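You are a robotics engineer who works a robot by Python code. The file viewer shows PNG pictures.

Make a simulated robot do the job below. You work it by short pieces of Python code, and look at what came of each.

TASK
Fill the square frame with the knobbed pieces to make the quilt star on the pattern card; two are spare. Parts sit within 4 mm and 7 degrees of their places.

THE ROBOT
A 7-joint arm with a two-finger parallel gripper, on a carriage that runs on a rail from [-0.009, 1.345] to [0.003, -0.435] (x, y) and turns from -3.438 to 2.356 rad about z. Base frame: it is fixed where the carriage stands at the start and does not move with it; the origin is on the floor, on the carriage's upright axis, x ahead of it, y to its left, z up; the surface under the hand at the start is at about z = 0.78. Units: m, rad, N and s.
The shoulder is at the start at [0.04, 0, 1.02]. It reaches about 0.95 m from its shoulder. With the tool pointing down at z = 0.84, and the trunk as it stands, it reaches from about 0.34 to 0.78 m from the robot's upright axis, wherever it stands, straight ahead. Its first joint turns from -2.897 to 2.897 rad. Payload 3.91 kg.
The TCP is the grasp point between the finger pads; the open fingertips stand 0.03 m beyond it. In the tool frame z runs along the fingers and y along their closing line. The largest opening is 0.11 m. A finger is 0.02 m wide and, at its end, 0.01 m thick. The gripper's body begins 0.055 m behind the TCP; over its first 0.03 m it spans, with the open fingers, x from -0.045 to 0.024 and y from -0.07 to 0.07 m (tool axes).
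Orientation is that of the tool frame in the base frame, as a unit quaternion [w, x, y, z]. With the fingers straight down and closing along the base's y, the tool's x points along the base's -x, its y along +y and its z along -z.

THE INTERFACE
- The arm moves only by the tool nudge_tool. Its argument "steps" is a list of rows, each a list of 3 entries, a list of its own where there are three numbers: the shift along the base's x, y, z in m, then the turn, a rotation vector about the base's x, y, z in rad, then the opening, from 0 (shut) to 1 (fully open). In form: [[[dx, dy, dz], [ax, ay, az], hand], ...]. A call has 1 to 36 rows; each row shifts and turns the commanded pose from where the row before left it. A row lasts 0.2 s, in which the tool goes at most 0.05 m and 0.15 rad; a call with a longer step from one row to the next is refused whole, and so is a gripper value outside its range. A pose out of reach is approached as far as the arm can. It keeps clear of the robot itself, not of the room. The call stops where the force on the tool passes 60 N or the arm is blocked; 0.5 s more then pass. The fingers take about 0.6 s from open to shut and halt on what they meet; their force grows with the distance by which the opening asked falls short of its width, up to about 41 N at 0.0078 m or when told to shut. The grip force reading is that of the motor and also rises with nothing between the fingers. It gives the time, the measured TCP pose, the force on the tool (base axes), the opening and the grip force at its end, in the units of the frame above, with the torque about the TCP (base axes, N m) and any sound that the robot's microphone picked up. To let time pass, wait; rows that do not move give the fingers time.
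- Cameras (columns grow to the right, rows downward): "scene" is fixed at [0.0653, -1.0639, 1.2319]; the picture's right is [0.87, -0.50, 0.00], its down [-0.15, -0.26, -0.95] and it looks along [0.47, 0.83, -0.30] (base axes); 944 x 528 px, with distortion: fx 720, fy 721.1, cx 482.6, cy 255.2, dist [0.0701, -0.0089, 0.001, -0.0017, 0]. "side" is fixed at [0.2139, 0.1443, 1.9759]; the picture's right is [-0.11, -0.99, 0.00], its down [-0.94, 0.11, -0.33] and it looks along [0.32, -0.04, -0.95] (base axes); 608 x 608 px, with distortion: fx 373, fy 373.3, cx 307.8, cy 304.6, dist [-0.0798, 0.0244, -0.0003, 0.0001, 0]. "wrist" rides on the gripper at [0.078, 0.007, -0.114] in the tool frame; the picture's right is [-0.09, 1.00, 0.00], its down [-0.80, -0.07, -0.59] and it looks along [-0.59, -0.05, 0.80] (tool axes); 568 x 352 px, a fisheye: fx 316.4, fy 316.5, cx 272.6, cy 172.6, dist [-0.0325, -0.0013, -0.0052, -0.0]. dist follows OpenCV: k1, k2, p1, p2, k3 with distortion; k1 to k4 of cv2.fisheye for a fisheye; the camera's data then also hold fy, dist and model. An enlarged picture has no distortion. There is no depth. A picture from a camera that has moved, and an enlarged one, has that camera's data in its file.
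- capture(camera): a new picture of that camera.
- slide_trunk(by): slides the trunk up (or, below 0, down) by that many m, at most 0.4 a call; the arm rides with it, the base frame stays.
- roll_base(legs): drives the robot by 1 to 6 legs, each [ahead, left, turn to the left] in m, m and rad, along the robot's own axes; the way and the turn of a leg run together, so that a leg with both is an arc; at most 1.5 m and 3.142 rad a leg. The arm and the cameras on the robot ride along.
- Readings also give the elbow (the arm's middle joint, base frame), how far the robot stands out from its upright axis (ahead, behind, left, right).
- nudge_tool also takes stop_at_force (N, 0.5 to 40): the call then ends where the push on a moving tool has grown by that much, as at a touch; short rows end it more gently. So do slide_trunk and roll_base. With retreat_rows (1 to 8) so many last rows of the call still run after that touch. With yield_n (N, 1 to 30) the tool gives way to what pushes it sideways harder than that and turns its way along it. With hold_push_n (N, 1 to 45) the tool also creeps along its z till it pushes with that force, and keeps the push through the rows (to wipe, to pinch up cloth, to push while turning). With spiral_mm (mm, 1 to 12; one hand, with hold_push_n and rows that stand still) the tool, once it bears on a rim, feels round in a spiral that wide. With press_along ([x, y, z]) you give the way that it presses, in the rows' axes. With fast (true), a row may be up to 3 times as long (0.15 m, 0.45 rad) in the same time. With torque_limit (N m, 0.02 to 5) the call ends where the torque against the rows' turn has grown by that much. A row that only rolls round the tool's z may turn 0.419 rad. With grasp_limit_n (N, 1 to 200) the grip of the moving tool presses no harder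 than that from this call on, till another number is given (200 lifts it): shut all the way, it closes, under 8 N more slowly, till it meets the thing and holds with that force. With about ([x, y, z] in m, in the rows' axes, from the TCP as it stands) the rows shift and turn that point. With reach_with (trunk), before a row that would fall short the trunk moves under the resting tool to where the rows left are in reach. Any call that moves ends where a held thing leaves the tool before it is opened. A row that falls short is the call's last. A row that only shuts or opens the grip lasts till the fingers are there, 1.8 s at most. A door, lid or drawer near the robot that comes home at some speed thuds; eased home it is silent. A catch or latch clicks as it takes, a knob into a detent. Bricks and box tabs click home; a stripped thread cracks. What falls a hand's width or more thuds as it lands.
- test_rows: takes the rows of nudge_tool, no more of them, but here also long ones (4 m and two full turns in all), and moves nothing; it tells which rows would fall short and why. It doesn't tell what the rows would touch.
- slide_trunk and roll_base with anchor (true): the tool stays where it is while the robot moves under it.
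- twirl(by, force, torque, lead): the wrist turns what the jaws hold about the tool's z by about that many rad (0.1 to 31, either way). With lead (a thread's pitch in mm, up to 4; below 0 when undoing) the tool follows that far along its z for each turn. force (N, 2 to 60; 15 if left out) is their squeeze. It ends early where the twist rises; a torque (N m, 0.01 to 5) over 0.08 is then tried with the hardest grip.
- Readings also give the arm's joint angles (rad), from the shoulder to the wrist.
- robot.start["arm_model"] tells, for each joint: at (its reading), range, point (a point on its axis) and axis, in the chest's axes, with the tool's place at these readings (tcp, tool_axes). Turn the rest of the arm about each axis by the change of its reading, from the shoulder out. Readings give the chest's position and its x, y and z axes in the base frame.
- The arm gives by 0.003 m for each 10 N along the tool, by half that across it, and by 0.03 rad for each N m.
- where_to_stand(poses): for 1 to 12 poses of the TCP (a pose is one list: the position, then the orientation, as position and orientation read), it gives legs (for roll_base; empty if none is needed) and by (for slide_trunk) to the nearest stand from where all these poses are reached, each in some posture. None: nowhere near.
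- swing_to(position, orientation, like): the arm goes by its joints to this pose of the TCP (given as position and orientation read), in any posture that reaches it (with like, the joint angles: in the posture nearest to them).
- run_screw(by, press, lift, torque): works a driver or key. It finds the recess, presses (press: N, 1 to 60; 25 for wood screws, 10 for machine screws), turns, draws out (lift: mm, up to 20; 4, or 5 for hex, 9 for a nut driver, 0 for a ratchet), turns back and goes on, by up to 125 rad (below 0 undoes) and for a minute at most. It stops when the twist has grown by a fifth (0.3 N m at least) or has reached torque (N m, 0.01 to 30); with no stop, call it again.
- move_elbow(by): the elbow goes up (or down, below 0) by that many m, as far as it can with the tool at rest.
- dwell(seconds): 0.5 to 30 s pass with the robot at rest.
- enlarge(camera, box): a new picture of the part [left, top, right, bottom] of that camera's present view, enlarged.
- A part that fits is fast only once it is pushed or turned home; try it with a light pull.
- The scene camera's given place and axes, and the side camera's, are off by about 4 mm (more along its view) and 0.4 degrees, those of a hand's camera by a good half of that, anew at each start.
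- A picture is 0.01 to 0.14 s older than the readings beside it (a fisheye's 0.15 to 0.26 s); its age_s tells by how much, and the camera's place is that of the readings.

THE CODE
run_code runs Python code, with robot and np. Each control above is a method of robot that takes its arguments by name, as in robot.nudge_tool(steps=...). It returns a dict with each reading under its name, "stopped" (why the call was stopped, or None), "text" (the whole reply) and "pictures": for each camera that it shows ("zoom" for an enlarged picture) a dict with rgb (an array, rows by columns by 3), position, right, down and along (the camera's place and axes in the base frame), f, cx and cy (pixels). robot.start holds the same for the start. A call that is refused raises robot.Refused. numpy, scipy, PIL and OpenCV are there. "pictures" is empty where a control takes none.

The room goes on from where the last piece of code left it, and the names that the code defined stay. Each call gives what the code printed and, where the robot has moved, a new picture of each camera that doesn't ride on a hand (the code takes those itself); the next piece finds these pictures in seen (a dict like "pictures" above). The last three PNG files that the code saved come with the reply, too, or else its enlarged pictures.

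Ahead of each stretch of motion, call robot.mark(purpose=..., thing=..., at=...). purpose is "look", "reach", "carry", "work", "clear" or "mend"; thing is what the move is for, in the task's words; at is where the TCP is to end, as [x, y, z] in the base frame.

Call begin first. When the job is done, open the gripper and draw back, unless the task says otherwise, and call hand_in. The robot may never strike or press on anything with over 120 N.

Request:
begin()

```text
The code runs in /workdir/runs/start0.
time: 0.0
position: [0.3904, -0.2428, 1.0687]
orientation: [0.0, 0.0, 1.0, -0.001]
force: [-0.6, 0.1, -0.1]
ft_torque: [0.0, 0.0, 0.0]
opening: 0.11
gripper_force: 0.0
joint angles: [0.091, 0.143, -0.567, 1.888, 0.084, 1.134, -0.688]
elbow: [0.1251, -0.0275, 1.3917]
trunk travel left (down, up): [-0.465, 0.125]
robot x, y, heading: [-0.0005, -0.0015, 0.003]
stands out: [0.446, 0.209, 1.556, 0.646]
chest position: [-0.0, 0.0001, 1.0209]
chest axes: [[1.0, 0.0, 0.0], [0.0, 1.0, 0.0], [0.0, 0.0, 1.0]]
at 0 s; pictures: scene, side
```

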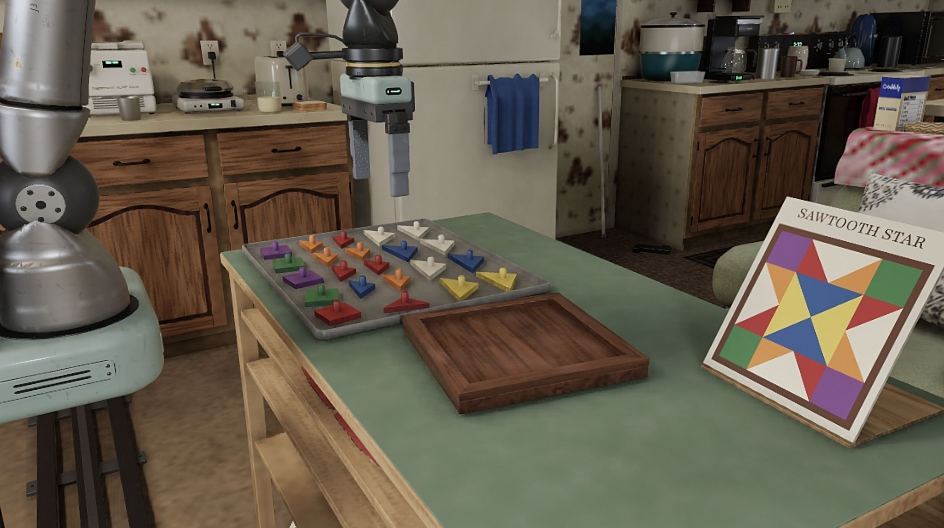

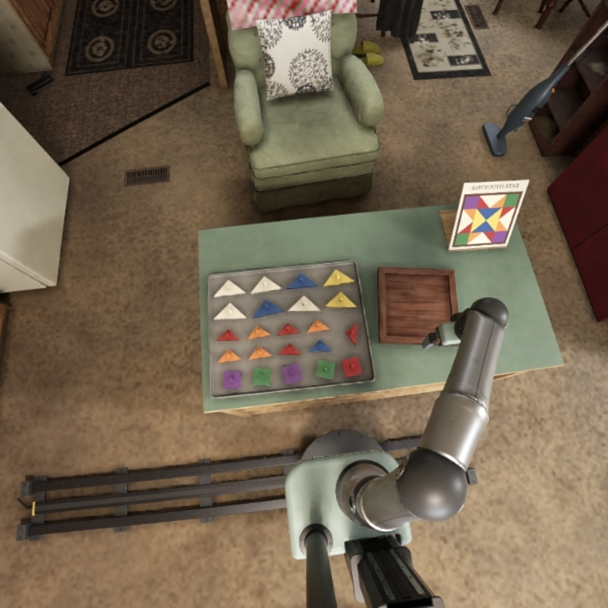

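```python
import numpy as np, cv2, json
from PIL import Image
print({k:(v if k not in('pictures',) else list(v.keys())) for k,v in robot.start.items()})
for k,v in robot.start['pictures'].items():
    print(k,{a:b for a,b in v.items() if a!='rgb'})
z1=robot.enlarge(camera='side',box=[200,245,380,425])
z2=robot.enlarge(camera='scene',box=[690,185,944,455])
z3=robot.enlarge(camera='side',box=[365,250,475,360])
for z in (z1,z2,z3):
    p=z['pictures']['zoom']; print(p['rgb'].shape,{a:b for a,b in p.items() if a!='rgb'})
```

```text
{'stopped': None, 'text': 'time: 0.0\nposition: [0.3904, -0.2428, 1.0687]\norientation: [0.0, 0.0, 1.0, -0.001]\nforce: [-0.6, 0.1, -0.1]\nft_torque: [0.0, 0.0, 0.0]\nopening: 0.11\ngripper_force: 0.0\njoint angles: [0.091, 0.143, -0.567, 1.888, 0.084, 1.134, -0.688]\nelbow: [0.1251, -0.0275, 1.3917]\ntrunk travel left (down, up): [-0.465, 0.125]\nrobot x, y, heading: [-0.0005, -0.0015, 0.003]\nstands out: [0.446, 0.209, 1.556, 0.646]\nchest position: [-0.0, 0.0001, 1.0209]\nchest axes: [[1.0, 0.0, 0.0], [0.0, 1.0, 0.0], [0.0, 0.0, 1.0]]', 'time': 0.0, 'position': [0.3904, -0.2428, 1.0687], 'orientation': [0.0, 0.0, 1.0, -0.001], 'force': [-0.6, 0.1, -0.1], 'ft_torque': [0.0, 0.0, 0.0], 'opening': 0.11, 'gripper_force': 0.0, 'joint angles': [0.091, 0.143, -0.567, 1.888, 0.084, 1.134, -0.688], 'elbow': [0.1251, -0.0275, 1.3917], 'trunk travel left (down, up)': [-0.465, 0.125], 'robot x, y, heading': [-0.0005, -0.0015, 0.003], 'stands out': [0.446, 0.209, 1.556, 0.646], 'chest position': [-0.0, 0.0001, 1.0209], 'chest axes': [[1.0, 0.0, 0.0], [0.0, 1.0, 0.0], [0.0, 0.0, 1.0]], 'pictures': ['scene', 'wrist', 'side'], 'arm_model': {'at': [0.09006, 0.14242, -0.56671, 1.88827, 0.08412, 1.13411, -0.68783], 'range': [[-2.86234, 2.86234], [-1.46608, 2.05949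], [-2.56563, 2.56563], [0.03491, 2.56563], [-2.86234, 2.86234], [-2.00713, 2.00713], [-3.00197, 3.00197]], 'point': [[0.04, 0.0, -0.16], [0.04, 0.0, 0.0], [0.0561, -0.0015, 0.1128], [0.1233, -0.0279, 0.3716], [0.2183, -0.1018, 0.3571], [0.3897, -0.2427, 0.2535], [0.3897, -0.2427, 0.1835]], 'axis': [[0.0, 0.0, -1.0], [0.09, 0.9959, 0.0], [0.1414, -0.0128, 0.9899], [0.6051, 0.7925, -0.0762], [0.7002, -0.5753, -0.4228], [0.6349, 0.7726, 0.0], [0.0002, -0.0001, -1.0]], 'slides': [False, False, False, False, False, False, False], 'tcp': [0.3897, -0.2427, 0.0485], 'tool_axes': [[-1.0, 0.0, -0.0002], [0.0, 1.0, -0.0001], [0.0002, -0.0001, -1.0]]}}
scene {'position': array([ 0.0653, -1.0639,  1.2319]), 'right': array([ 0.8677, -0.4971,  0.    ]), 'down': array([-0.1513, -0.264 , -0.9526]), 'along': array([ 0.4736,  0.8265, -0.3043]), 'f': 720.0, 'cx': 482.6, 'cy': 255.2, 'fy': 721.1, 'dist': array([ 0.0701, -0.0089,  0.001 , -0.0017,  0.    ]), 'model': 'radial', 'age_s': 0.087}
wrist {'position': array([ 0.3109, -0.2354,  1.1827]), 'right': array([8.89e-02, 9.96e-01, 9.00e-04]), 'down': array([ 0.801 , -0.072 ,  0.5942]), 'along': array([ 0.592 , -0.0521, -0.8043]), 'f': 316.4, 'cx': 272.6, 'cy': 172.6, 'fy': 316.5, 'dist': array([-0.0325, -0.0013, -0.0052, -0.    ]), 'model': 'fisheye', 'age_s': 0.175}
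side {'position': array([0.2139, 0.1443, 1.9759]), 'right': array([-0.1141, -0.9935,  0.    ]), 'down': array([-0.9392,  0.1079, -0.3259]), 'along': array([ 0.3238, -0.0372, -0.9454]), 'f': 373.0, 'cx': 307.8, 'cy': 304.6, 'fy': 373.3, 'dist': array([-0.0798,  0.0244, -0.0003,  0.0001,  0.    ]), 'model': 'radial', 'age_s': 0.066}
(608, 608, 3) {'position': array([0.2139, 0.1443, 1.9759]), 'right': array([-0.1141, -0.9935,  0.    ]), 'down': array([-0.9392,  0.1079, -0.3259]), 'along': array([ 0.3238, -0.0372, -0.9454]), 'f': 1243.4, 'cx': 364.6, 'cy': 200.4, 'age_s': 0.066}
(523, 944, 3) {'position': array([ 0.0653, -1.0639,  1.2319]), 'right': array([ 0.8677, -0.4971,  0.    ]), 'down': array([-0.1513, -0.264 , -0.9526]), 'along': array([ 0.4736,  0.8265, -0.3043]), 'f': 1409.7, 'cx': -19.2, 'cy': 136.6, 'age_s': 0.087}
(608, 608, 3) {'position': array([0.2139, 0.1443, 1.9759]), 'right': array([-0.1141, -0.9935,  0.    ]), 'down': array([-0.9392,  0.1079, -0.3259]), 'along': array([ 0.3238, -0.0372, -0.9454]), 'f': 2008.9, 'cx': -308.5, 'cy': 301.6, 'age_s': 0.066}
at 0 s; pictures: 002_zoom.png, 003_zoom.png, 004_zoom.png
```

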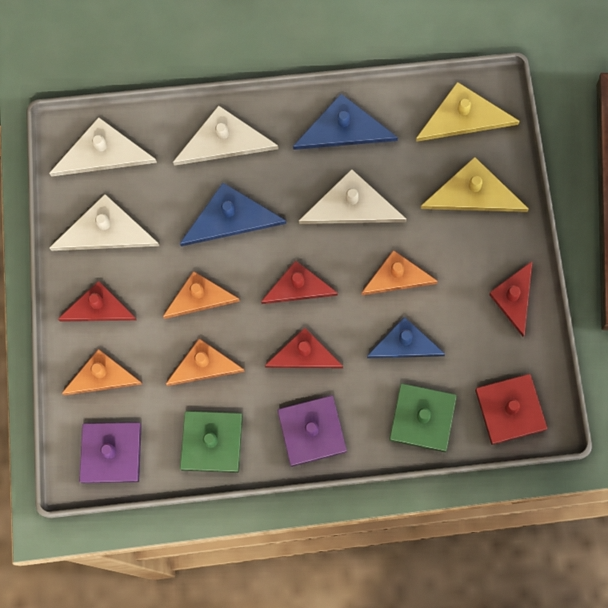

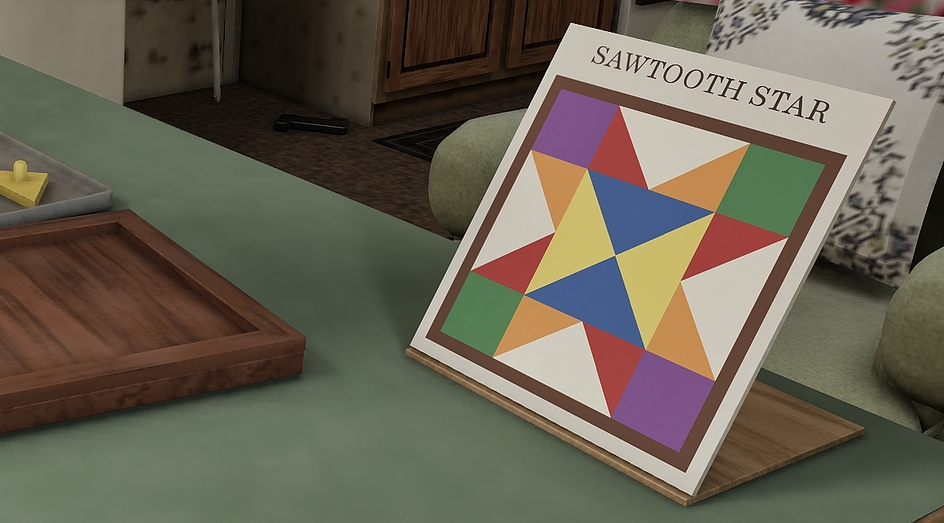

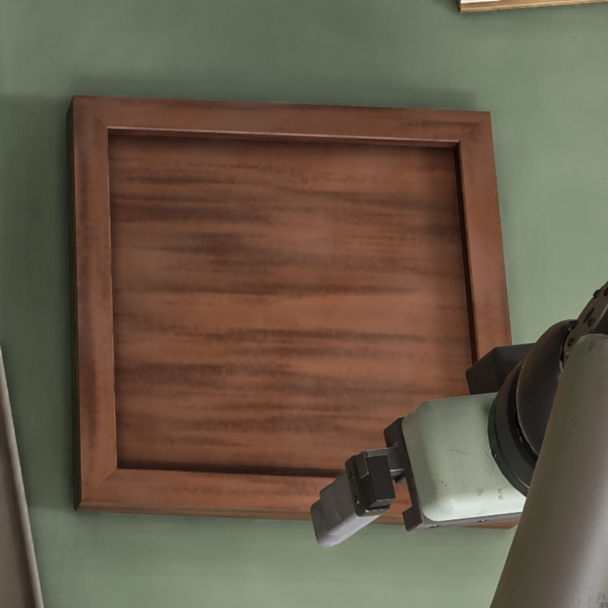

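```python
Z={'tray':z1['pictures']['zoom'],'card':z2['pictures']['zoom'],'frame_side':z3['pictures']['zoom']}
w=robot.capture(camera='wrist')['pictures']['wrist']
Z['w0']=w
Z['frame_scene']=robot.enlarge(camera='scene',box=[390,270,670,426])['pictures']['zoom']
Z['tray_scene']=robot.enlarge(camera='scene',box=[235,190,555,369])['pictures']['zoom']
Image.fromarray(w['rgb']).resize((1136,704),Image.LANCZOS).save('w0.png')
Image.fromarray(Z['frame_scene']['rgb']).save('fs.png')
Image.fromarray(Z['tray_scene']['rgb']).save('ts.png')
```

```text
at 0 s; pictures: w0.png, fs.png, ts.png
```

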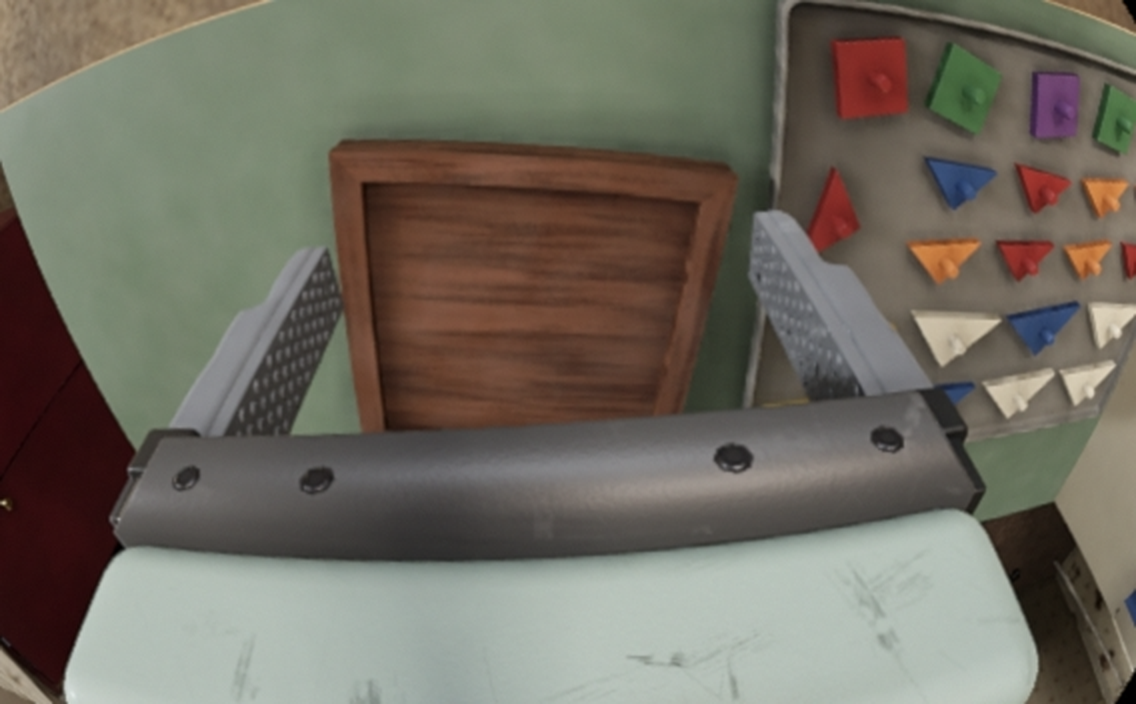

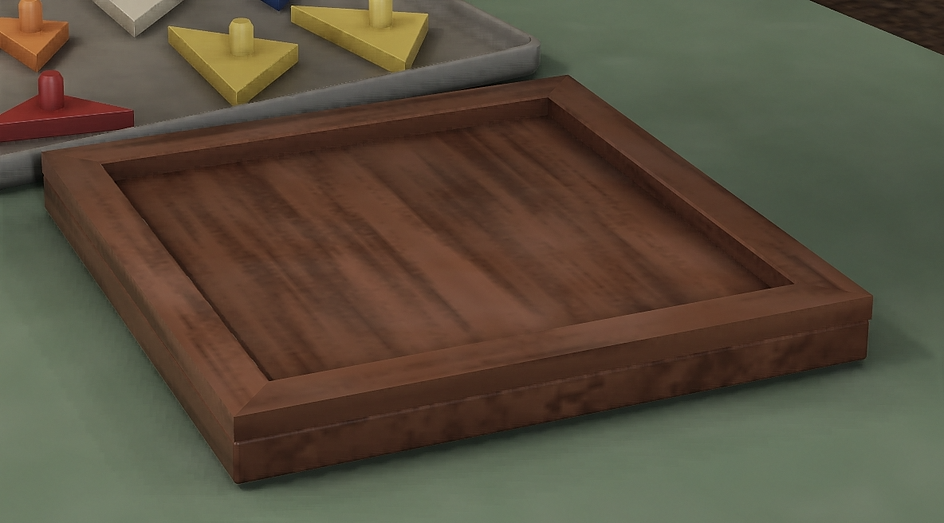

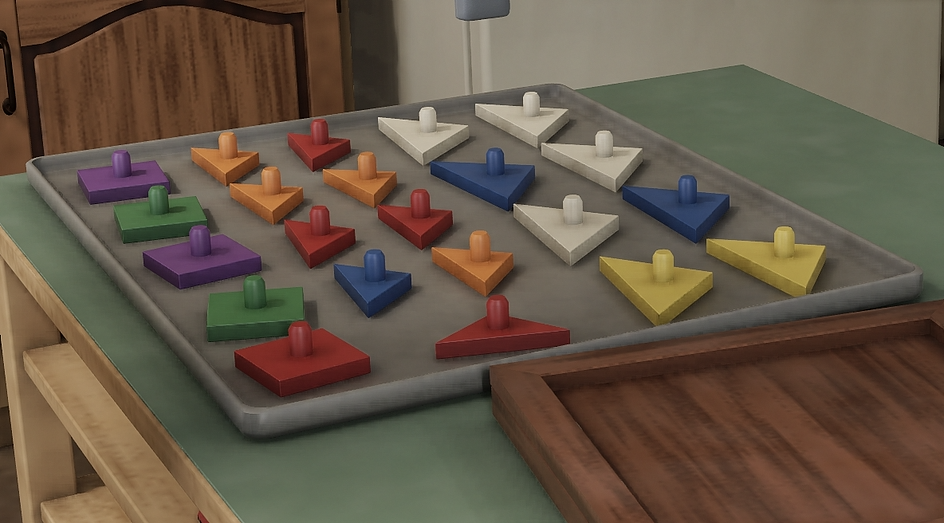

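```python
from scipy.spatial.transform import Rotation as Rot
from scipy.optimize import least_squares
def camR(c):
    R=np.array([c['right'],c['down'],c['along']],float)
    U,S,Vt=np.linalg.svd(R); return U@Vt
def proj(c,P):
    P=np.atleast_2d(np.array(P,float)); Q=(P-c['position'])@camR(c).T
    x=Q[:,0]/Q[:,2]; y=Q[:,1]/Q[:,2]
    m=c.get('model'); 
    if m=='fisheye':
        k=c['dist']; r=np.hypot(Q[:,0],Q[:,1]); th=np.arctan2(r,Q[:,2])
        td=th*(1+k[0]*th**2+k[1]*th**4+k[2]*th**6+k[3]*th**8); s=td/np.maximum(r,1e-12); x=Q[:,0]*s;y=Q[:,1]*s
    elif m=='radial':
        k1,k2,p1,p2,k3=c['dist']; r2=x*x+y*y; s=1+k1*r2+k2*r2**2+k3*r2**3
        x,y=x*s+2*p1*x*y+p2*(r2+2*x*x), y*s+p1*(r2+2*y*y)+2*p2*x*y
    return np.c_[c['f']*x+c['cx'],c.get('fy',c['f'])*y+c['cy']]
def ray(c,uv):
    uv=np.atleast_2d(np.array(uv,float)); x=(uv[:,0]-c['cx'])/c['f']; y=(uv[:,1]-c['cy'])/c.get('fy',c['f'])
    m=c.get('model')
    if m=='fisheye':
        k=c['dist']; td=np.hypot(x,y); th=td.copy()
        for _ in range(30): th=td/(1+k[0]*th**2+k[1]*th**4+k[2]*th**6+k[3]*th**8)
        s=np.sin(th)/np.maximum(td,1e-12); d=np.c_[x*s,y*s,np.cos(th)]
    else:
        if m=='radial':
            k1,k2,p1,p2,k3=c['dist']; x0,y0=x.copy(),y.copy()
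            for _ in range(30):
                r2=x*x+y*y; s=1+k1*r2+k2*r2**2+k3*r2**3
                x,y=(x0-2*p1*x*y-p2*(r2+2*x*x))/s,(y0-p1*(r2+2*y*y)-2*p2*x*y)/s
        d=np.c_[x,y,np.ones_like(x)]; d/=np.linalg.norm(d,axis=1)[:,None]
    return d@camR(c)
def onz(c,uv,z):
    d=ray(c,uv); t=(z-c['position'][2])/d[:,2]; return c['position']+d*t[:,None]
def tri(obs):
    A=np.zeros((3,3));b=np.zeros(3)
    for c,uv in obs:
        d=ray(c,uv)[0]; M=np.eye(3)-np.outer(d,d); A+=M;b+=M@c['position']
    P=np.linalg.solve(A,b)
    return P,[round(1000*np.linalg.norm(np.cross(P-c['position'],ray(c,uv)[0])),1) for c,uv in obs]
np.set_printoptions(precision=4,suppress=True,linewidth=160)
fs,fd,w0=Z['frame_scene'],Z['frame_side'],Z['w0']
print('in near-left',tri([(fs,(103,164)),(fd,(117,468)),(w0,(699/2-.25,202/2-.25))]))
print('in far-left',tri([(fs,(549,97)),(fd,(108,128))]))
print('in far-right',tri([(fs,(796,283)),(fd,(459,142))]))
print('in near-right',tri([(fs,(271,381)),(w0,(362/2-.25,182/2-.25))]))
print('out near-left',tri([(fs,(42,153)),(fd,(80,504)),(w0,(738/2-.25,176/2-.25))]))
print('out far-left',tri([(fs,(568,74)),(fd,(73,96))]))
print('out far-right',tri([(fs,(873,296)),(fd,(490,111))]))
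ts,td=Z['tray_scene'],Z['tray']
print('knob red sq',tri([(ts,(301,324)),(td,(514,407)),(w0,(882/2,86/2))]))
print('knob yellow far',tri([(ts,(784,229)),(td,(466,104))]))
print('knob purple',tri([(ts,(121,152)),(td,(108,451))]))
print('knob white',tri([(ts,(531,94)),(td,(99,142))]))
print('yellow corners',tri([(ts,(706,238)),(td,(416,137))]),tri([(ts,(826,246)),(td,(458,82))]),tri([(ts,(808,280)),(td,(520,121))]))
print('red sq corners',tri([(ts,(279,381)),(td,(547,429))]),tri([(ts,(370,358)),(td,(531,374))]),tri([(ts,(234,350)),(td,(492,443))]))
```

```text
in near-left (array([ 0.4812, -0.1458,  0.8084]), [np.float64(3.2), np.float64(3.6), np.float64(4.0)])
in far-left (array([ 0.7008, -0.1777,  0.8106]), [np.float64(2.4), np.float64(2.4)])
in far-right (array([ 0.6661, -0.3962,  0.8114]), [np.float64(2.9), np.float64(2.9)])
in near-right (array([ 0.4454, -0.366 ,  0.8123]), [np.float64(2.3), np.float64(2.3)])
out near-left (array([ 0.4629, -0.1199,  0.8082]), [np.float64(3.3), np.float64(3.7), np.float64(3.6)])
out far-left (array([ 0.7248, -0.1594,  0.8117]), [np.float64(2.6), np.float64(2.6)])
out far-right (array([ 0.6844, -0.4206,  0.8116]), [np.float64(2.7), np.float64(2.7)])
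knob red sq (array([ 0.3959, -0.02  ,  0.8112]), [np.float64(2.9), np.float64(3.7), np.float64(3.5)])
knob yellow far (array([ 0.7049, -0.0163,  0.8143]), [np.float64(2.0), np.float64(2.0)])
knob purple (array([0.3975, 0.3623, 0.8116]), [np.float64(1.6), np.float64(1.6)])
knob white (array([0.7066, 0.3563, 0.8128]), [np.float64(2.0), np.float64(2.0)])
yellow corners (array([0.681 , 0.0375, 0.7969]), [np.float64(1.2), np.float64(1.2)]) (array([ 0.7375, -0.0139,  0.797 ]), [np.float64(1.8), np.float64(1.8)]) (array([ 0.6869, -0.071 ,  0.8011]), [np.float64(3.4), np.float64(3.4)])
red sq corners (array([ 0.3732, -0.0477,  0.795 ]), [np.float64(1.5), np.float64(1.5)]) (array([ 0.4268, -0.041 ,  0.7948]), [np.float64(1.4), np.float64(1.4)]) (array([0.3659, 0.006 , 0.7954]), [np.float64(1.2), np.float64(1.2)])
at 0 s; pictures: none, as the robot has not moved
```

```python
def zoom(cam,box): 
    return robot.enlarge(camera=cam,box=[int(round(b)) for b in box])['pictures']['zoom']
a=zoom('scene',[295,255,452,343]); b=zoom('wrist',[400,5,510,73]); c=zoom('side',[280,300,381,401])
for p in (a,b,c): print(p['rgb'].shape,{k:v for k,v in p.items() if k!='rgb'})
```

```text
(523, 944, 3) {'position': array([ 0.0653, -1.0639,  1.2319]), 'right': array([ 0.8677, -0.4971,  0.    ]), 'down': array([-0.1513, -0.264 , -0.9526]), 'along': array([ 0.4736,  0.8265, -0.3043]), 'f': 4291.8, 'cx': 1118.5, 'cy': 1.4, 'age_s': 0.087}
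(568, 568, 3) {'position': array([ 0.3109, -0.2354,  1.1827]), 'right': array([0.0889, 0.996 , 0.0009]), 'down': array([ 0.801 , -0.072 ,  0.5942]), 'along': array([ 0.592 , -0.0521, -0.8043]), 'f': 813.4, 'cx': -363.3, 'cy': 754.2, 'age_s': 0.175}
(608, 608, 3) {'position': array([0.2139, 0.1443, 1.9759]), 'right': array([-0.1141, -0.9935,  0.    ]), 'down': array([-0.9392,  0.1079, -0.3259]), 'along': array([ 0.3238, -0.0372, -0.9454]), 'f': 2228.1, 'cx': 166.8, 'cy': 27.3, 'age_s': 0.066}
at 0 s; pictures: 008_zoom.png, 009_zoom.png, 010_zoom.png
```

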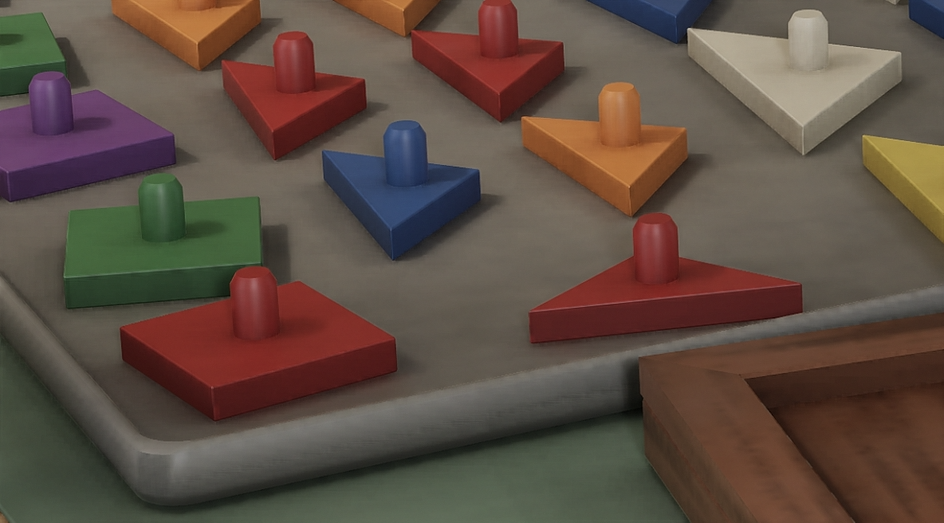

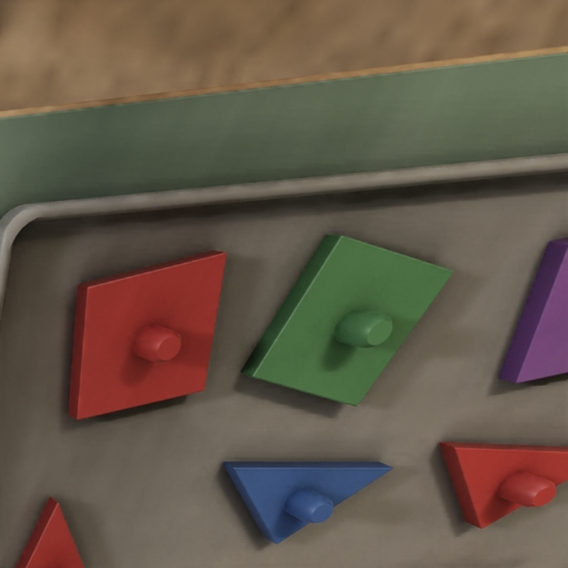

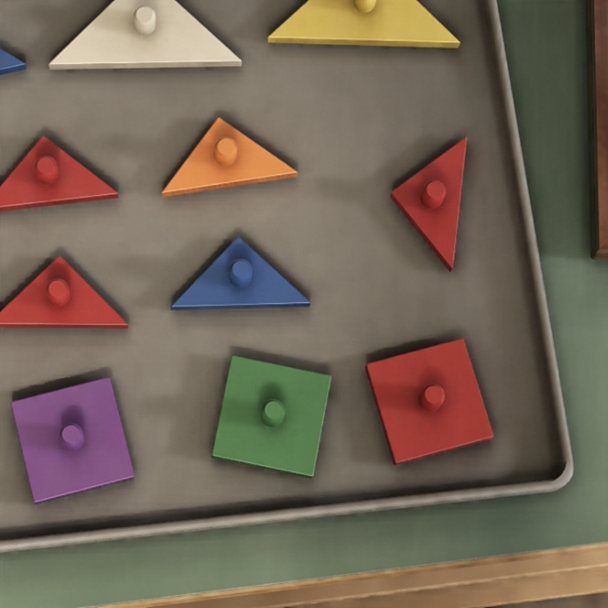

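```python
import time, copy
init={'W1':[(99,117),(50,174),(157,160)],'W2':[(218,106),(174,162),(277,146)],'B1':[(342,93),(293,147),(398,139)],'Y1':[(458,82),(416,137),(520,121)],
'W3':[(105,194),(50,248),(159,244)],'B2':[(223,182),(180,243),(287,219)],'W4':[(352,169),(299,221),(406,218)],'Y2':[(475,157),(421,207),(529,210)],
'R1':[(98,279),(59,320),(136,319)],'O1':[(195,271),(164,316),(240,299)],'R2':[(297,259),(262,302),(338,293)],'O2':[(394,250),(362,293),(438,281)],'R3':[(490,294),(532,261),(525,335)],
'O3':[(99,348),(63,393),(142,382)],'O4':[(201,338),(166,383),(244,371)],'R4':[(304,326),(265,366),(343,366)],'Bs':[(404,316),(367,356),(445,354)],
'P1':[(82,423),(140,422),(139,481),(80,481)],'G1':[(185,410),(242,412),(239,471),(181,469)],'P2':[(278,405),(334,394),(346,451),(291,464)],'G2':[(402,382),(457,393),(447,450),(391,439)],'Rs':[(476,387),(531,374),(547,429),(492,443)]}
KIND={n:('Q' if len(v)==4 else ('L' if n[0] in 'WY' or n in('B1','B2') else 'S')) for n,v in init.items()}; KIND['F']='F'
SH=dict(q=.054,HS=.038,HL=.054,dS=.015,dL=.021,h=.010,rk=.006,hk=.018,fi=.111,fo=.133,fd=.010)
# pose: x,y,ztop,yaw,rx,ry
POSE={}
for n,v in init.items():
    P=onz(td,v,.796)[:,:2]
    if len(v)==4:
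        c=P.mean(0); d=(P[0]+P[1]-P[2]-P[3])
    else:
        m=(P[1]+P[2])/2; e=P[1]-P[2]; d=np.array([e[1],-e[0]]); d*=np.sign(d@(P[0]-m)); d/=np.linalg.norm(d); c=m+d*SH['d'+KIND[n]]
    POSE[n]=np.array([c[0],c[1],.796,np.arctan2(d[1],d[0]),0,0])
POSE['F']=np.array([.5734,-.2714,.8107,-0.150,0,0])
def poly(kind,S):
    if kind=='Q': a=S['q']/2; return np.array([[a,-a],[a,a],[-a,a],[-a,-a]])
    H=S['H'+kind]; d=S['d'+kind]; return np.array([[H-d,0],[-d,H],[-d,-H]])
SQ=np.array([[1,-1],[1,1],[-1,1],[-1,-1.]])
def lverts(kind,S):
    if kind=='F':
        return np.r_[np.c_[SQ*S['fi'],np.zeros(4)],np.c_[SQ*S['fo'],np.zeros(4)],np.c_[SQ*S['fi'],-S['fd']*np.ones(4)]]
    p=poly(kind,S); n=len(p)
    return np.r_[np.c_[p,np.zeros(n)],np.c_[p,-S['h']*np.ones(n)],[[0,0,0.002],[0,0,S['hk']-.004]]]
def rodr(v): return cv2.Rodrigues(np.array(v,float))[0]
def Rz(a): c,s=np.cos(a),np.sin(a); return np.array([[c,-s,0],[s,c,0],[0,0,1.]])
def poseR(p): return rodr([p[4],p[5],0])@Rz(p[3])
def wverts(n,p,S): return lverts(KIND[n],S)@poseR(p).T+p[:3]
def prism(pl,z0,z1,R,t,m=0.,mz=None):
    if mz is None: mz=m
    e=np.roll(pl,-1,0)-pl; nn=np.c_[e[:,1],-e[:,0]]; nn/=np.linalg.norm(nn,axis=1)[:,None]
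    N=np.r_[np.c_[nn,np.zeros(len(nn))],[[0,0,1],[0,0,-1]]]; d=np.r_[(nn*pl).sum(1)+m,z1+mz,-z0+mz]
    N=N@R.T; return N,d+N@t
def rect(x0,x1,y0,y1): return np.array([[x1,y0],[x1,y1],[x0,y1],[x0,y0]],float)
OCT=np.c_[np.cos(np.arange(12)*np.pi/6),np.sin(np.arange(12)*np.pi/6)]
def solids(PO,S,hand=None):
    L=[]
    for n,p in PO.items():
        R=poseR(p)
        if n=='F':
            for k in range(4): L.append(('F',prism(rect(S['fi'],S['fo'],-S['fo'],S['fo']),-.028,0,R@Rz(k*np.pi/2),p[:3],0,-.0003)))
        else:
            L.append((n,prism(poly(KIND[n],S),-S['h'],0,R,p[:3],0.,-0.0003)))
            L.append((n+'k',prism(OCT*S['rk'],0,S['hk'],R,p[:3],.0015)))
    if hand is not None:
        t,R,op=hand
        for s in (1,-1):
            y0,y1=sorted([s*op/2,s*(op/2+.011)]); L.append(('H',prism(rect(-.01,.01,y0,y1),-.06,.03,R,t,.003)))
            y0,y1=sorted([s*op/2,s*(op/2+.017)]); L.append(('H',prism(rect(-.012,.012,y0,y1),-.06,.003,R,t,.003)))
        L.append(('H',prism(rect(-.045,.024,-.07,.07),-.10,-.055,R,t,.003)))
        L.append(('H',prism(rect(-.04,.04,-.045,.045),-.3,-.09,R,t,.003)))
    return L
def hidden(C,P,L,skip):
    D=P-C; h=np.zeros(len(P),bool)
    for nm,(N,d) in L:
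        if nm in skip: continue
        den=D@N.T; num=d-N@C
        with np.errstate(divide='ignore',invalid='ignore'): t=num/den
        t0=np.where(den<0,t,-np.inf).max(1); t1=np.where(den>0,t,np.inf).min(1)
        h|=(t0<t1)&(t0<0.9995)&(t1>0)
    return h
def edges(n,p,S,C,crease=False,bottom=True):
    V=wverts(n,p,S); E=[]
    if n=='F':
        for i in range(4):
            j=(i+1)%4; e=V[j]-V[i]; o=np.array([e[1],-e[0],0])
            inner_vis=(-o)@(C-V[i])>0; outer_vis=o@(C-V[4+i])>0
            E.append((i,j,'fc' if inner_vis else 'fs')); E.append((4+i,4+j,'oc' if outer_vis else 'os'))
            if inner_vis and bottom: E.append((8+i,8+j,'fb'))
        return V,E
    k=(len(V)-2)//2; up=poseR(p)[:,2]
    vis=[np.cross(V[(i+1)%k]-V[i],up)@(C-V[i])>0 for i in range(k)]
    for i in range(k):
        j=(i+1)%k
        if vis[i]:
            if bottom: E.append((k+i,k+j,'b'))
            if crease: E.append((i,j,'c'))
        else: E.append((i,j,'t'))
        if vis[i]!=vis[i-1] and bottom: E.append((i,k+i,'v') if vis[i] else (k+i,i,'v'))
    return V,E
def measure(c,n,PO,S,L,Wmm,types,step=.003,minW=2.5,ming=3.):
    # edge points of object n in picture c -> list of (n,i,j,type,uv,dcam)
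    C=c['position']; V,E=edges(n,PO[n],S,C,True,True); out=[]
    if '_f' not in c: c['_f']=cv2.GaussianBlur(c['rgb'].astype(np.float32),(0,0),0.8)
    im=c['_f']; Hh,Ww=im.shape[:2]; Rc=camR(c)
    for i,j,ty in E:
        if ty not in types: continue
        l=np.linalg.norm(V[j]-V[i]); m=.003 if ty!='v' else .0025
        s=np.linspace(m,l-m,max(2,int((l-2*m)/step)))/l
        P=V[i]+s[:,None]*(V[j]-V[i]); ok=((P-C)@Rc[2])>0.02
        P=P[ok]
        if not len(P): continue
        uv=proj(c,P); ok=(uv[:,0]>4)&(uv[:,0]<Ww-5)&(uv[:,1]>4)&(uv[:,1]<Hh-5)
        if not ok.any(): continue
        P=P[ok];uv=uv[ok]; e=(V[j]-V[i])/l
        nw=np.cross(e,P-C); nw/=np.linalg.norm(nw,axis=1)[:,None]
        ok=~hidden(C,P,L,(n,))
        if ty in('b','v','fb'): ok&=~hidden(C,P+nw*.001,L,(n,))&~hidden(C,P-nw*.001,L,(n,))
        if not ok.any(): continue
        P=P[ok];uv=uv[ok];nw=nw[ok]
        t=proj(c,P+e*1e-4)-uv; t/=np.linalg.norm(t,axis=1)[:,None]; nn=np.c_[-t[:,1],t[:,0]]
        ppm=np.median(np.abs(((proj(c,P+nw*.001)-uv)*nn).sum(1))); W=max(minW,Wmm*ppm)
        o=np.arange(-np.ceil(W)-1,np.ceil(W)+1.01,.5); prof=0
        for a in (-2,-1,0,1,2):
            X=uv[:,None,:]+o[None,:,None]*nn[:,None,:]+a*t[:,None,:]
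            prof=prof+cv2.remap(im,X[...,0].astype(np.float32),X[...,1].astype(np.float32),cv2.INTER_CUBIC,borderMode=cv2.BORDER_REPLICATE)/5
        g=prof[:,2:]-prof[:,:-2]; gl=g.mean(2,keepdims=True)
        wl=1. if (n[0] in 'WF' or ty=='c') else .35
        G=np.sqrt(((g-gl)**2).sum(2)+3*(wl*gl[...,0])**2)
        k=G.argmax(1); r=np.arange(len(k)); ok=(k>0)&(k<G.shape[1]-1)&(G[r,k]>ming); k=np.clip(k,1,G.shape[1]-2)
        a,b,cc=G[r,k-1],G[r,k],G[r,k+1]; off=o[1:-1][k]+.5*.5*(a-cc)/np.minimum(a-2*b+cc,-1e-6)
        q=(uv+off[:,None]*nn)[ok]
        if len(q): out.append((n,i,j,ty,q,ray(c,q)@Rc.T))
    return out
def eres(C,Rc,V,i,j,dc):
    d=dc@Rc; e=V[j]-V[i]; x=np.cross(d,e); return 1000*(x@(V[i]-C))/np.linalg.norm(x,axis=1)
def corr(c,x):
    # x: position shift(3), rotation vector (3), base axes
    if '_f' not in c: c['_f']=cv2.GaussianBlur(c['rgb'].astype(np.float32),(0,0),0.8)
    d=dict(c); R=camR(c)@rodr(x[3:6]).T; d['position']=c['position']+x[:3]; d['right'],d['down'],d['along']=R; return d
def draw(c,PO,S,L=None,meas=None,sc=2,names=None):
    im=cv2.resize(c['rgb'],None,fx=sc,fy=sc,interpolation=cv2.INTER_CUBIC); C=c['position']
    for n in (names or PO):
        V,E=edges(n,PO[n],S,C,True,True)
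        for i,j,ty in E:
            P=V[i]+np.linspace(0,1,max(3,int(np.linalg.norm(V[j]-V[i])/.0015)))[:,None]*(V[j]-V[i])
            P=P[((P-C)@camR(c)[2])>0.02]
            if L is not None and len(P): P=P[~hidden(C,P,L,(n,))]
            if len(P):
                for u in (proj(c,P)+.5)*sc-.5:
                    if abs(u).max()<1e4: cv2.circle(im,(int(u[0]*16),int(u[1]*16)),10,(0,255,255),-1,cv2.LINE_AA,4)
    for m in (meas or []):
        for u in (m[4]+.5)*sc-.5: cv2.circle(im,(int(u[0]*16),int(u[1]*16)),18,(255,0,255),-1,cv2.LINE_AA,4)
    return im
# tiles
T0={'side':[zoom('side',[x,y,x+101,y+101]) for x,y in [(205,260),(275,255),(205,305),(275,300),(368,256)]],
    'scene':[zoom('scene',[x,y,x+157,y+88]) for x,y in [(250,220),(370,215),(280,250),(395,280),(500,280),(420,335),(500,325)]],
    'w0':[zoom('wrist',b) for b in [(155,55,275,175),(265,55,385,175),(155,110,275,230),(265,110,385,230),(400,5,510,115),(440,100,540,200)]]}
# coarse camera alignment from hand-picked corners
pts=[[('scene',fs,(103,164)),('side',fd,(117,468)),('w0',w0,(699/2-.25,202/2-.25))],[('scene',fs,(549,97)),('side',fd,(108,128))],[('scene',fs,(796,283)),('side',fd,(459,142))],
[('scene',fs,(271,381)),('w0',w0,(362/2-.25,182/2-.25))],[('scene',fs,(42,153)),('side',fd,(80,504)),('w0',w0,(738/2-.25,176/2-.25))],[('scene',fs,(568,74)),('side',fd,(73,96))],[('scene',fs,(873,296)),('side',fd,(490,111))],
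[('scene',ts,(301,324)),('side',td,(514,407)),('w0',b,(165,345))],[('scene',ts,(784,229)),('side',td,(466,104))],[('scene',ts,(121,152)),('side',td,(108,451))],[('scene',ts,(531,94)),('side',td,(99,142))],
[('scene',ts,(255,279)),('side',td,(425,415)),('w0',b,(377,329))],[('scene',ts,(572,197)),('side',td,(353,196)),('w0',w0,(957/2,349/2))]]
keys=['scene','side','w0']; sig={'scene':[.003]*3+[.005]*3,'side':[.003]*3+[.005]*3,'w0':[.0015]*3+[.003]*3}
def f(x):
    r=[]
    for ob in pts:
        o=[(corr(c_,x[6*keys.index(k):][:6]),uv) for k,c_,uv in ob]; P,_=tri(o)
        for c_,uv in o: r+=list(np.cross(P-c_['position'],ray(c_,uv)[0])/.0007)
    return np.r_[r,x/np.concatenate([sig[k] for k in keys])]
s=least_squares(f,np.zeros(18),x_scale=.003); CC={k:s.x[6*i:6*i+6] for i,k in enumerate(keys)}; print(CC,s.cost)
PP=[tri([(corr(c_,CC[k]),uv) for k,c_,uv in ob]) for ob in pts]
for p in PP: print(p[0],[float(e) for e in p[1]])
```

```text
{'scene': array([-0.0035, -0.001 ,  0.0012,  0.0005,  0.0048, -0.0027]), 'side': array([ 0.001 , -0.0018, -0.0013, -0.0035, -0.0002, -0.0023]), 'w0': array([ 0.0006,  0.0007,  0.    ,  0.001 , -0.0024,  0.0046])} 9.048987560136695
[ 0.48   -0.1481  0.8106] [0.2, 0.2, 0.4]
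[ 0.6983 -0.1832  0.8112] [0.2, 0.2]
[ 0.6632 -0.4012  0.8123] [0.1, 0.1]
[ 0.446  -0.3642  0.8104] [0.1, 0.1]
[ 0.4616 -0.1224  0.8106] [0.3, 0.5, 0.2]
[ 0.7224 -0.1649  0.8123] [0.0, 0.0]
[ 0.6816 -0.4256  0.8125] [0.2, 0.2]
[ 0.394  -0.023   0.8144] [0.5, 0.4, 0.1]
[ 0.7028 -0.0221  0.8149] [0.4, 0.4]
[0.3967 0.3556 0.8135] [0.3, 0.3]
[0.705  0.3494 0.8134] [0.0, 0.0]
[0.3957 0.0609 0.814 ] [0.5, 0.4, 0.8]
[0.619 0.102 0.814] [0.6, 0.9, 1.1]
at 0 s; pictures: 026_zoom.png, 027_zoom.png, 028_zoom.png
```

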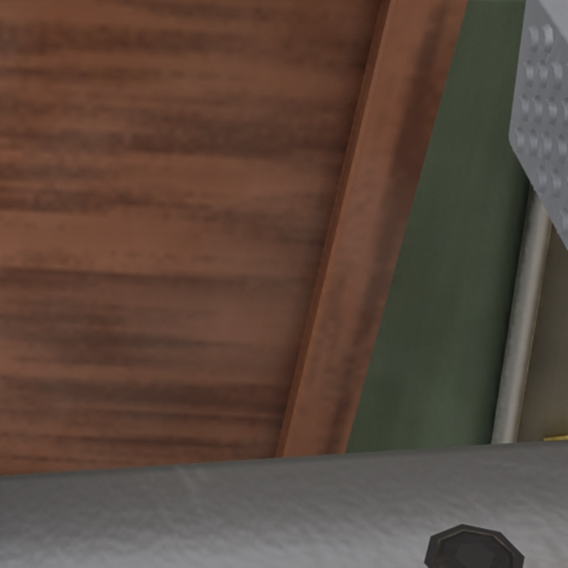

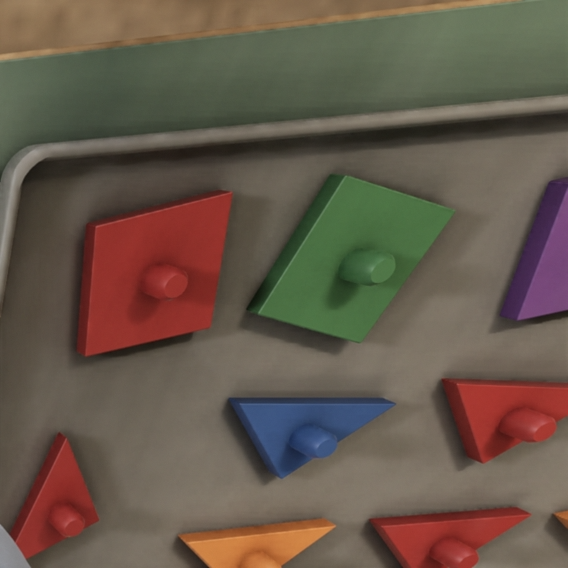

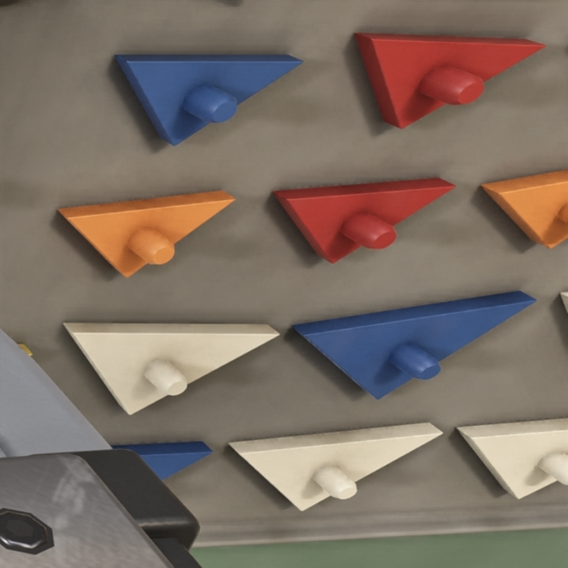

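```python
tdc=corr(td,CC['side'])
for n,v in init.items():
    P=onz(tdc,v,.794)[:,:2]
    if len(v)==4:
        c=P.mean(0); d=(P[0]+P[1]-P[2]-P[3])
    else:
        m=(P[1]+P[2])/2; e=P[1]-P[2]; d=np.array([e[1],-e[0]]); d*=np.sign(d@(P[0]-m)); d/=np.linalg.norm(d); c=m+d*SH['d'+KIND[n]]
    POSE[n]=np.array([c[0],c[1],.794,np.arctan2(d[1],d[0]),0,0])
POSE['F']=np.array([.5718,-.2744,.811,-0.160,0,0]); SH['fi']=.1105; SH['fo']=.132
def q2R(q): return Rot.from_quat([q[1],q[2],q[3],q[0]]).as_matrix()
hand0=(np.array(robot.start['position']),q2R(robot.start['orientation']),.11)
names=list(init)
def gn(blocks,x0,prior,iters=4,c=.15,eps=1e-6):
    # blocks: list of (indices, fun(x)->res mm, sigma); prior: (mean, sigma)
    x=x0.copy()
    for it in range(iters):
        H=np.diag(1/prior[1]**2); g=(x-prior[0])/prior[1]**2; R=[]
        for idx,fn,sg in blocks:
            r=fn(x); J=np.zeros((len(r),len(idx)))
            for a,k in enumerate(idx):
                x[k]+=eps; J[:,a]=(fn(x)-r)/eps; x[k]-=eps
            w=1/(1+(r/c)**2)/sg**2; H[np.ix_(idx,idx)]+=J.T@(J*w[:,None]); g[idx]+=J.T@(w*r); R.append(r)
        x=x-np.linalg.solve(H,g)
    return x,np.linalg.inv(H),R
sk=['q','HS','HL','h','fi','fo','fd']
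def unpack(x):
    S=dict(SH); S.update({k:x[18+i] for i,k in enumerate(sk)}); return S
def pose_of(x,n):
    if n=='F': return np.r_[x[26:30],0,0]
    o=30+3*names.index(n); return np.array([x[o],x[o+1],x[25],x[o+2],0,0])
x=np.r_[np.concatenate([CC[k] for k in keys]),[SH[k] for k in sk],.794,POSE['F'][:4],np.concatenate([POSE[n][[0,1,3]] for n in names])]
pm=x.copy(); pm[:18]=0; ps=np.ones(len(x))*.1; ps[:18]=np.concatenate([sig[k] for k in keys])
t0=time.time()
for W,cc in [(2.5,1.),(1.5,.5),(.9,.25),(.7,.2)]:
    SH=unpack(x); POSE={n:pose_of(x,n) for n in POSE}; L=solids(POSE,SH,hand0); blocks=[]; info=[]; MM={}
    for ki,k in enumerate(keys):
        for n in POSE:
            ms=[]
            for ti,t in enumerate(T0[k]):
                m=measure(corr(t,x[6*ki:6*ki+6]),n,POSE,SH,L,W,('t','b','v','fs','os','fc')); ms+=m; MM.setdefault((k,ti),[]).extend(m)
            if not ms: continue
            def fn(x,ms=ms,n=n,ki=ki,C0=T0[k][0]['position'],R0=camR(T0[k][0])):
                V=wverts(n,pose_of(x,n),unpack(x)); C=C0+x[6*ki:6*ki+3]; R=R0@rodr(x[6*ki+3:6*ki+6]).T
                return np.concatenate([eres(C,R,V,m[1],m[2],m[5]) for m in ms])
            idx=list(range(6*ki,6*ki+6))+list(range(18,26))+(list(range(26,30)) if n=='F' else list(range(30+3*names.index(n),33+3*names.index(n))))
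            blocks.append((idx,fn,.5)); info.append((k,n,ms))
    x,cov,R=gn(blocks,x,(pm,ps),3,cc)
    print(W,np.median(abs(np.concatenate(R))),x[18:30],time.time()-t0)
SH=unpack(x); POSE={n:pose_of(x,n) for n in POSE}; CC={k:x[6*i:6*i+6] for i,k in enumerate(keys)}; print(CC)
st={}
for (k,n,ms),r in zip(info,R):
    o=0
    for m in ms: st.setdefault((k,m[3]),[]).extend(r[o:o+len(m[4])]); o+=len(m[4])
for k,v in st.items(): print(k,len(v),round(np.median(v),3),round(np.median(abs(v-np.median(v))),3))
for n in POSE: print(n,POSE[n][:3],round(np.degrees(POSE[n][3]),1))
L=solids(POSE,SH,hand0)
for nm,(k,ti) in zip('abc',[('scene',2),('side',4),('scene',3)]):
    Image.fromarray(draw(corr(T0[k][ti],CC[k]),POSE,SH,L,MM[(k,ti)],sc=1.6)).save(nm+'.png')
```

```text
2.5 0.2587910586816674 [ 0.0515  0.0365  0.0521  0.0112  0.1073  0.129   0.01    0.8088  0.559  -0.2701  0.823  -0.1583] 4.002288103103638
1.5 0.18101656338709926 [ 0.0525  0.0372  0.0531  0.0114  0.1096  0.1318  0.01    0.7985  0.5656 -0.2701  0.8125 -0.1587] 6.634348392486572
0.9 0.11958243249122134 [ 0.0528  0.0374  0.0534  0.0112  0.1104  0.1328  0.01    0.795   0.5689 -0.2706  0.809  -0.1586] 9.037867546081543
0.7 0.10230476903787682 [ 0.0529  0.0375  0.0535  0.0111  0.1106  0.133   0.01    0.7949  0.57   -0.2711  0.8089 -0.1587] 11.681782722473145
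{'scene': array([-0.0025,  0.0026, -0.0063,  0.0047,  0.0046, -0.0023]), 'side': array([-0.0023, -0.0011, -0.0014, -0.0001, -0.002 , -0.0053]), 'w0': array([ 0.0012, -0.0004,  0.0019,  0.0068,  0.0075,  0.0045])}
('scene', 't') 524 -0.017 0.075
('scene', 'b') 1046 -0.007 0.28
('scene', 'v') 33 0.258 0.385
('scene', 'os') 280 -0.154 0.109
('scene', 'fc') 213 0.304 0.077
('scene', 'fs') 262 -0.002 0.05
('side', 't') 1454 0.016 0.061
('side', 'b') 1034 0.023 0.059
('side', 'v') 170 -0.22 0.173
('side', 'fc') 105 -0.228 0.202
('side', 'os') 121 0.046 0.185
('side', 'fs') 107 0.039 0.236
('w0', 'v') 18 -0.391 0.313
('w0', 'b') 372 -0.085 0.255
('w0', 't') 81 -1.009 0.326
('w0', 'fs') 75 -0.018 0.057
('w0', 'fc') 152 -0.214 0.079
('w0', 'os') 112 0.078 0.058
W1 [0.7081 0.3547 0.7949] 1.3
W2 [0.7066 0.2304 0.7949] 2.8
B1 [0.705  0.106  0.7949] -1.6
Y1 [ 0.7035 -0.0182  0.7949] 3.3
W3 [0.6235 0.3557 0.7949] -4.3
B2 [0.6221 0.2312 0.7949] 6.0
W4 [0.6205 0.1071 0.7949] -5.8
Y2 [ 0.6191 -0.0171  0.7949] -8.5
R1 [0.5439 0.3666 0.7949] -5.9
O1 [0.5428 0.2683 0.7949] 6.8
R2 [0.5415 0.17   0.7949] -0.1
O2 [0.5404 0.0718 0.7949] 2.1
R3 [ 0.5035 -0.0379  0.7949] 74.7
O3 [0.4755 0.3672 0.7949] 1.4
O4 [0.4744 0.269  0.7949] 3.9
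R4 [0.4732 0.1708 0.7949] -7.2
Bs [0.4735 0.0709 0.7949] -5.0
P1 [0.3992 0.3632 0.7949] -5.7
G1 [0.398  0.2672 0.7949] -8.9
P2 [0.3967 0.1721 0.7949] 7.6
G2 [0.3967 0.0656 0.7949] -18.4
Rs [ 0.3945 -0.0194  0.7949] 8.0
F [ 0.57   -0.2711  0.8089] -9.1
at 0 s; pictures: a.png, b.png, c.png
```

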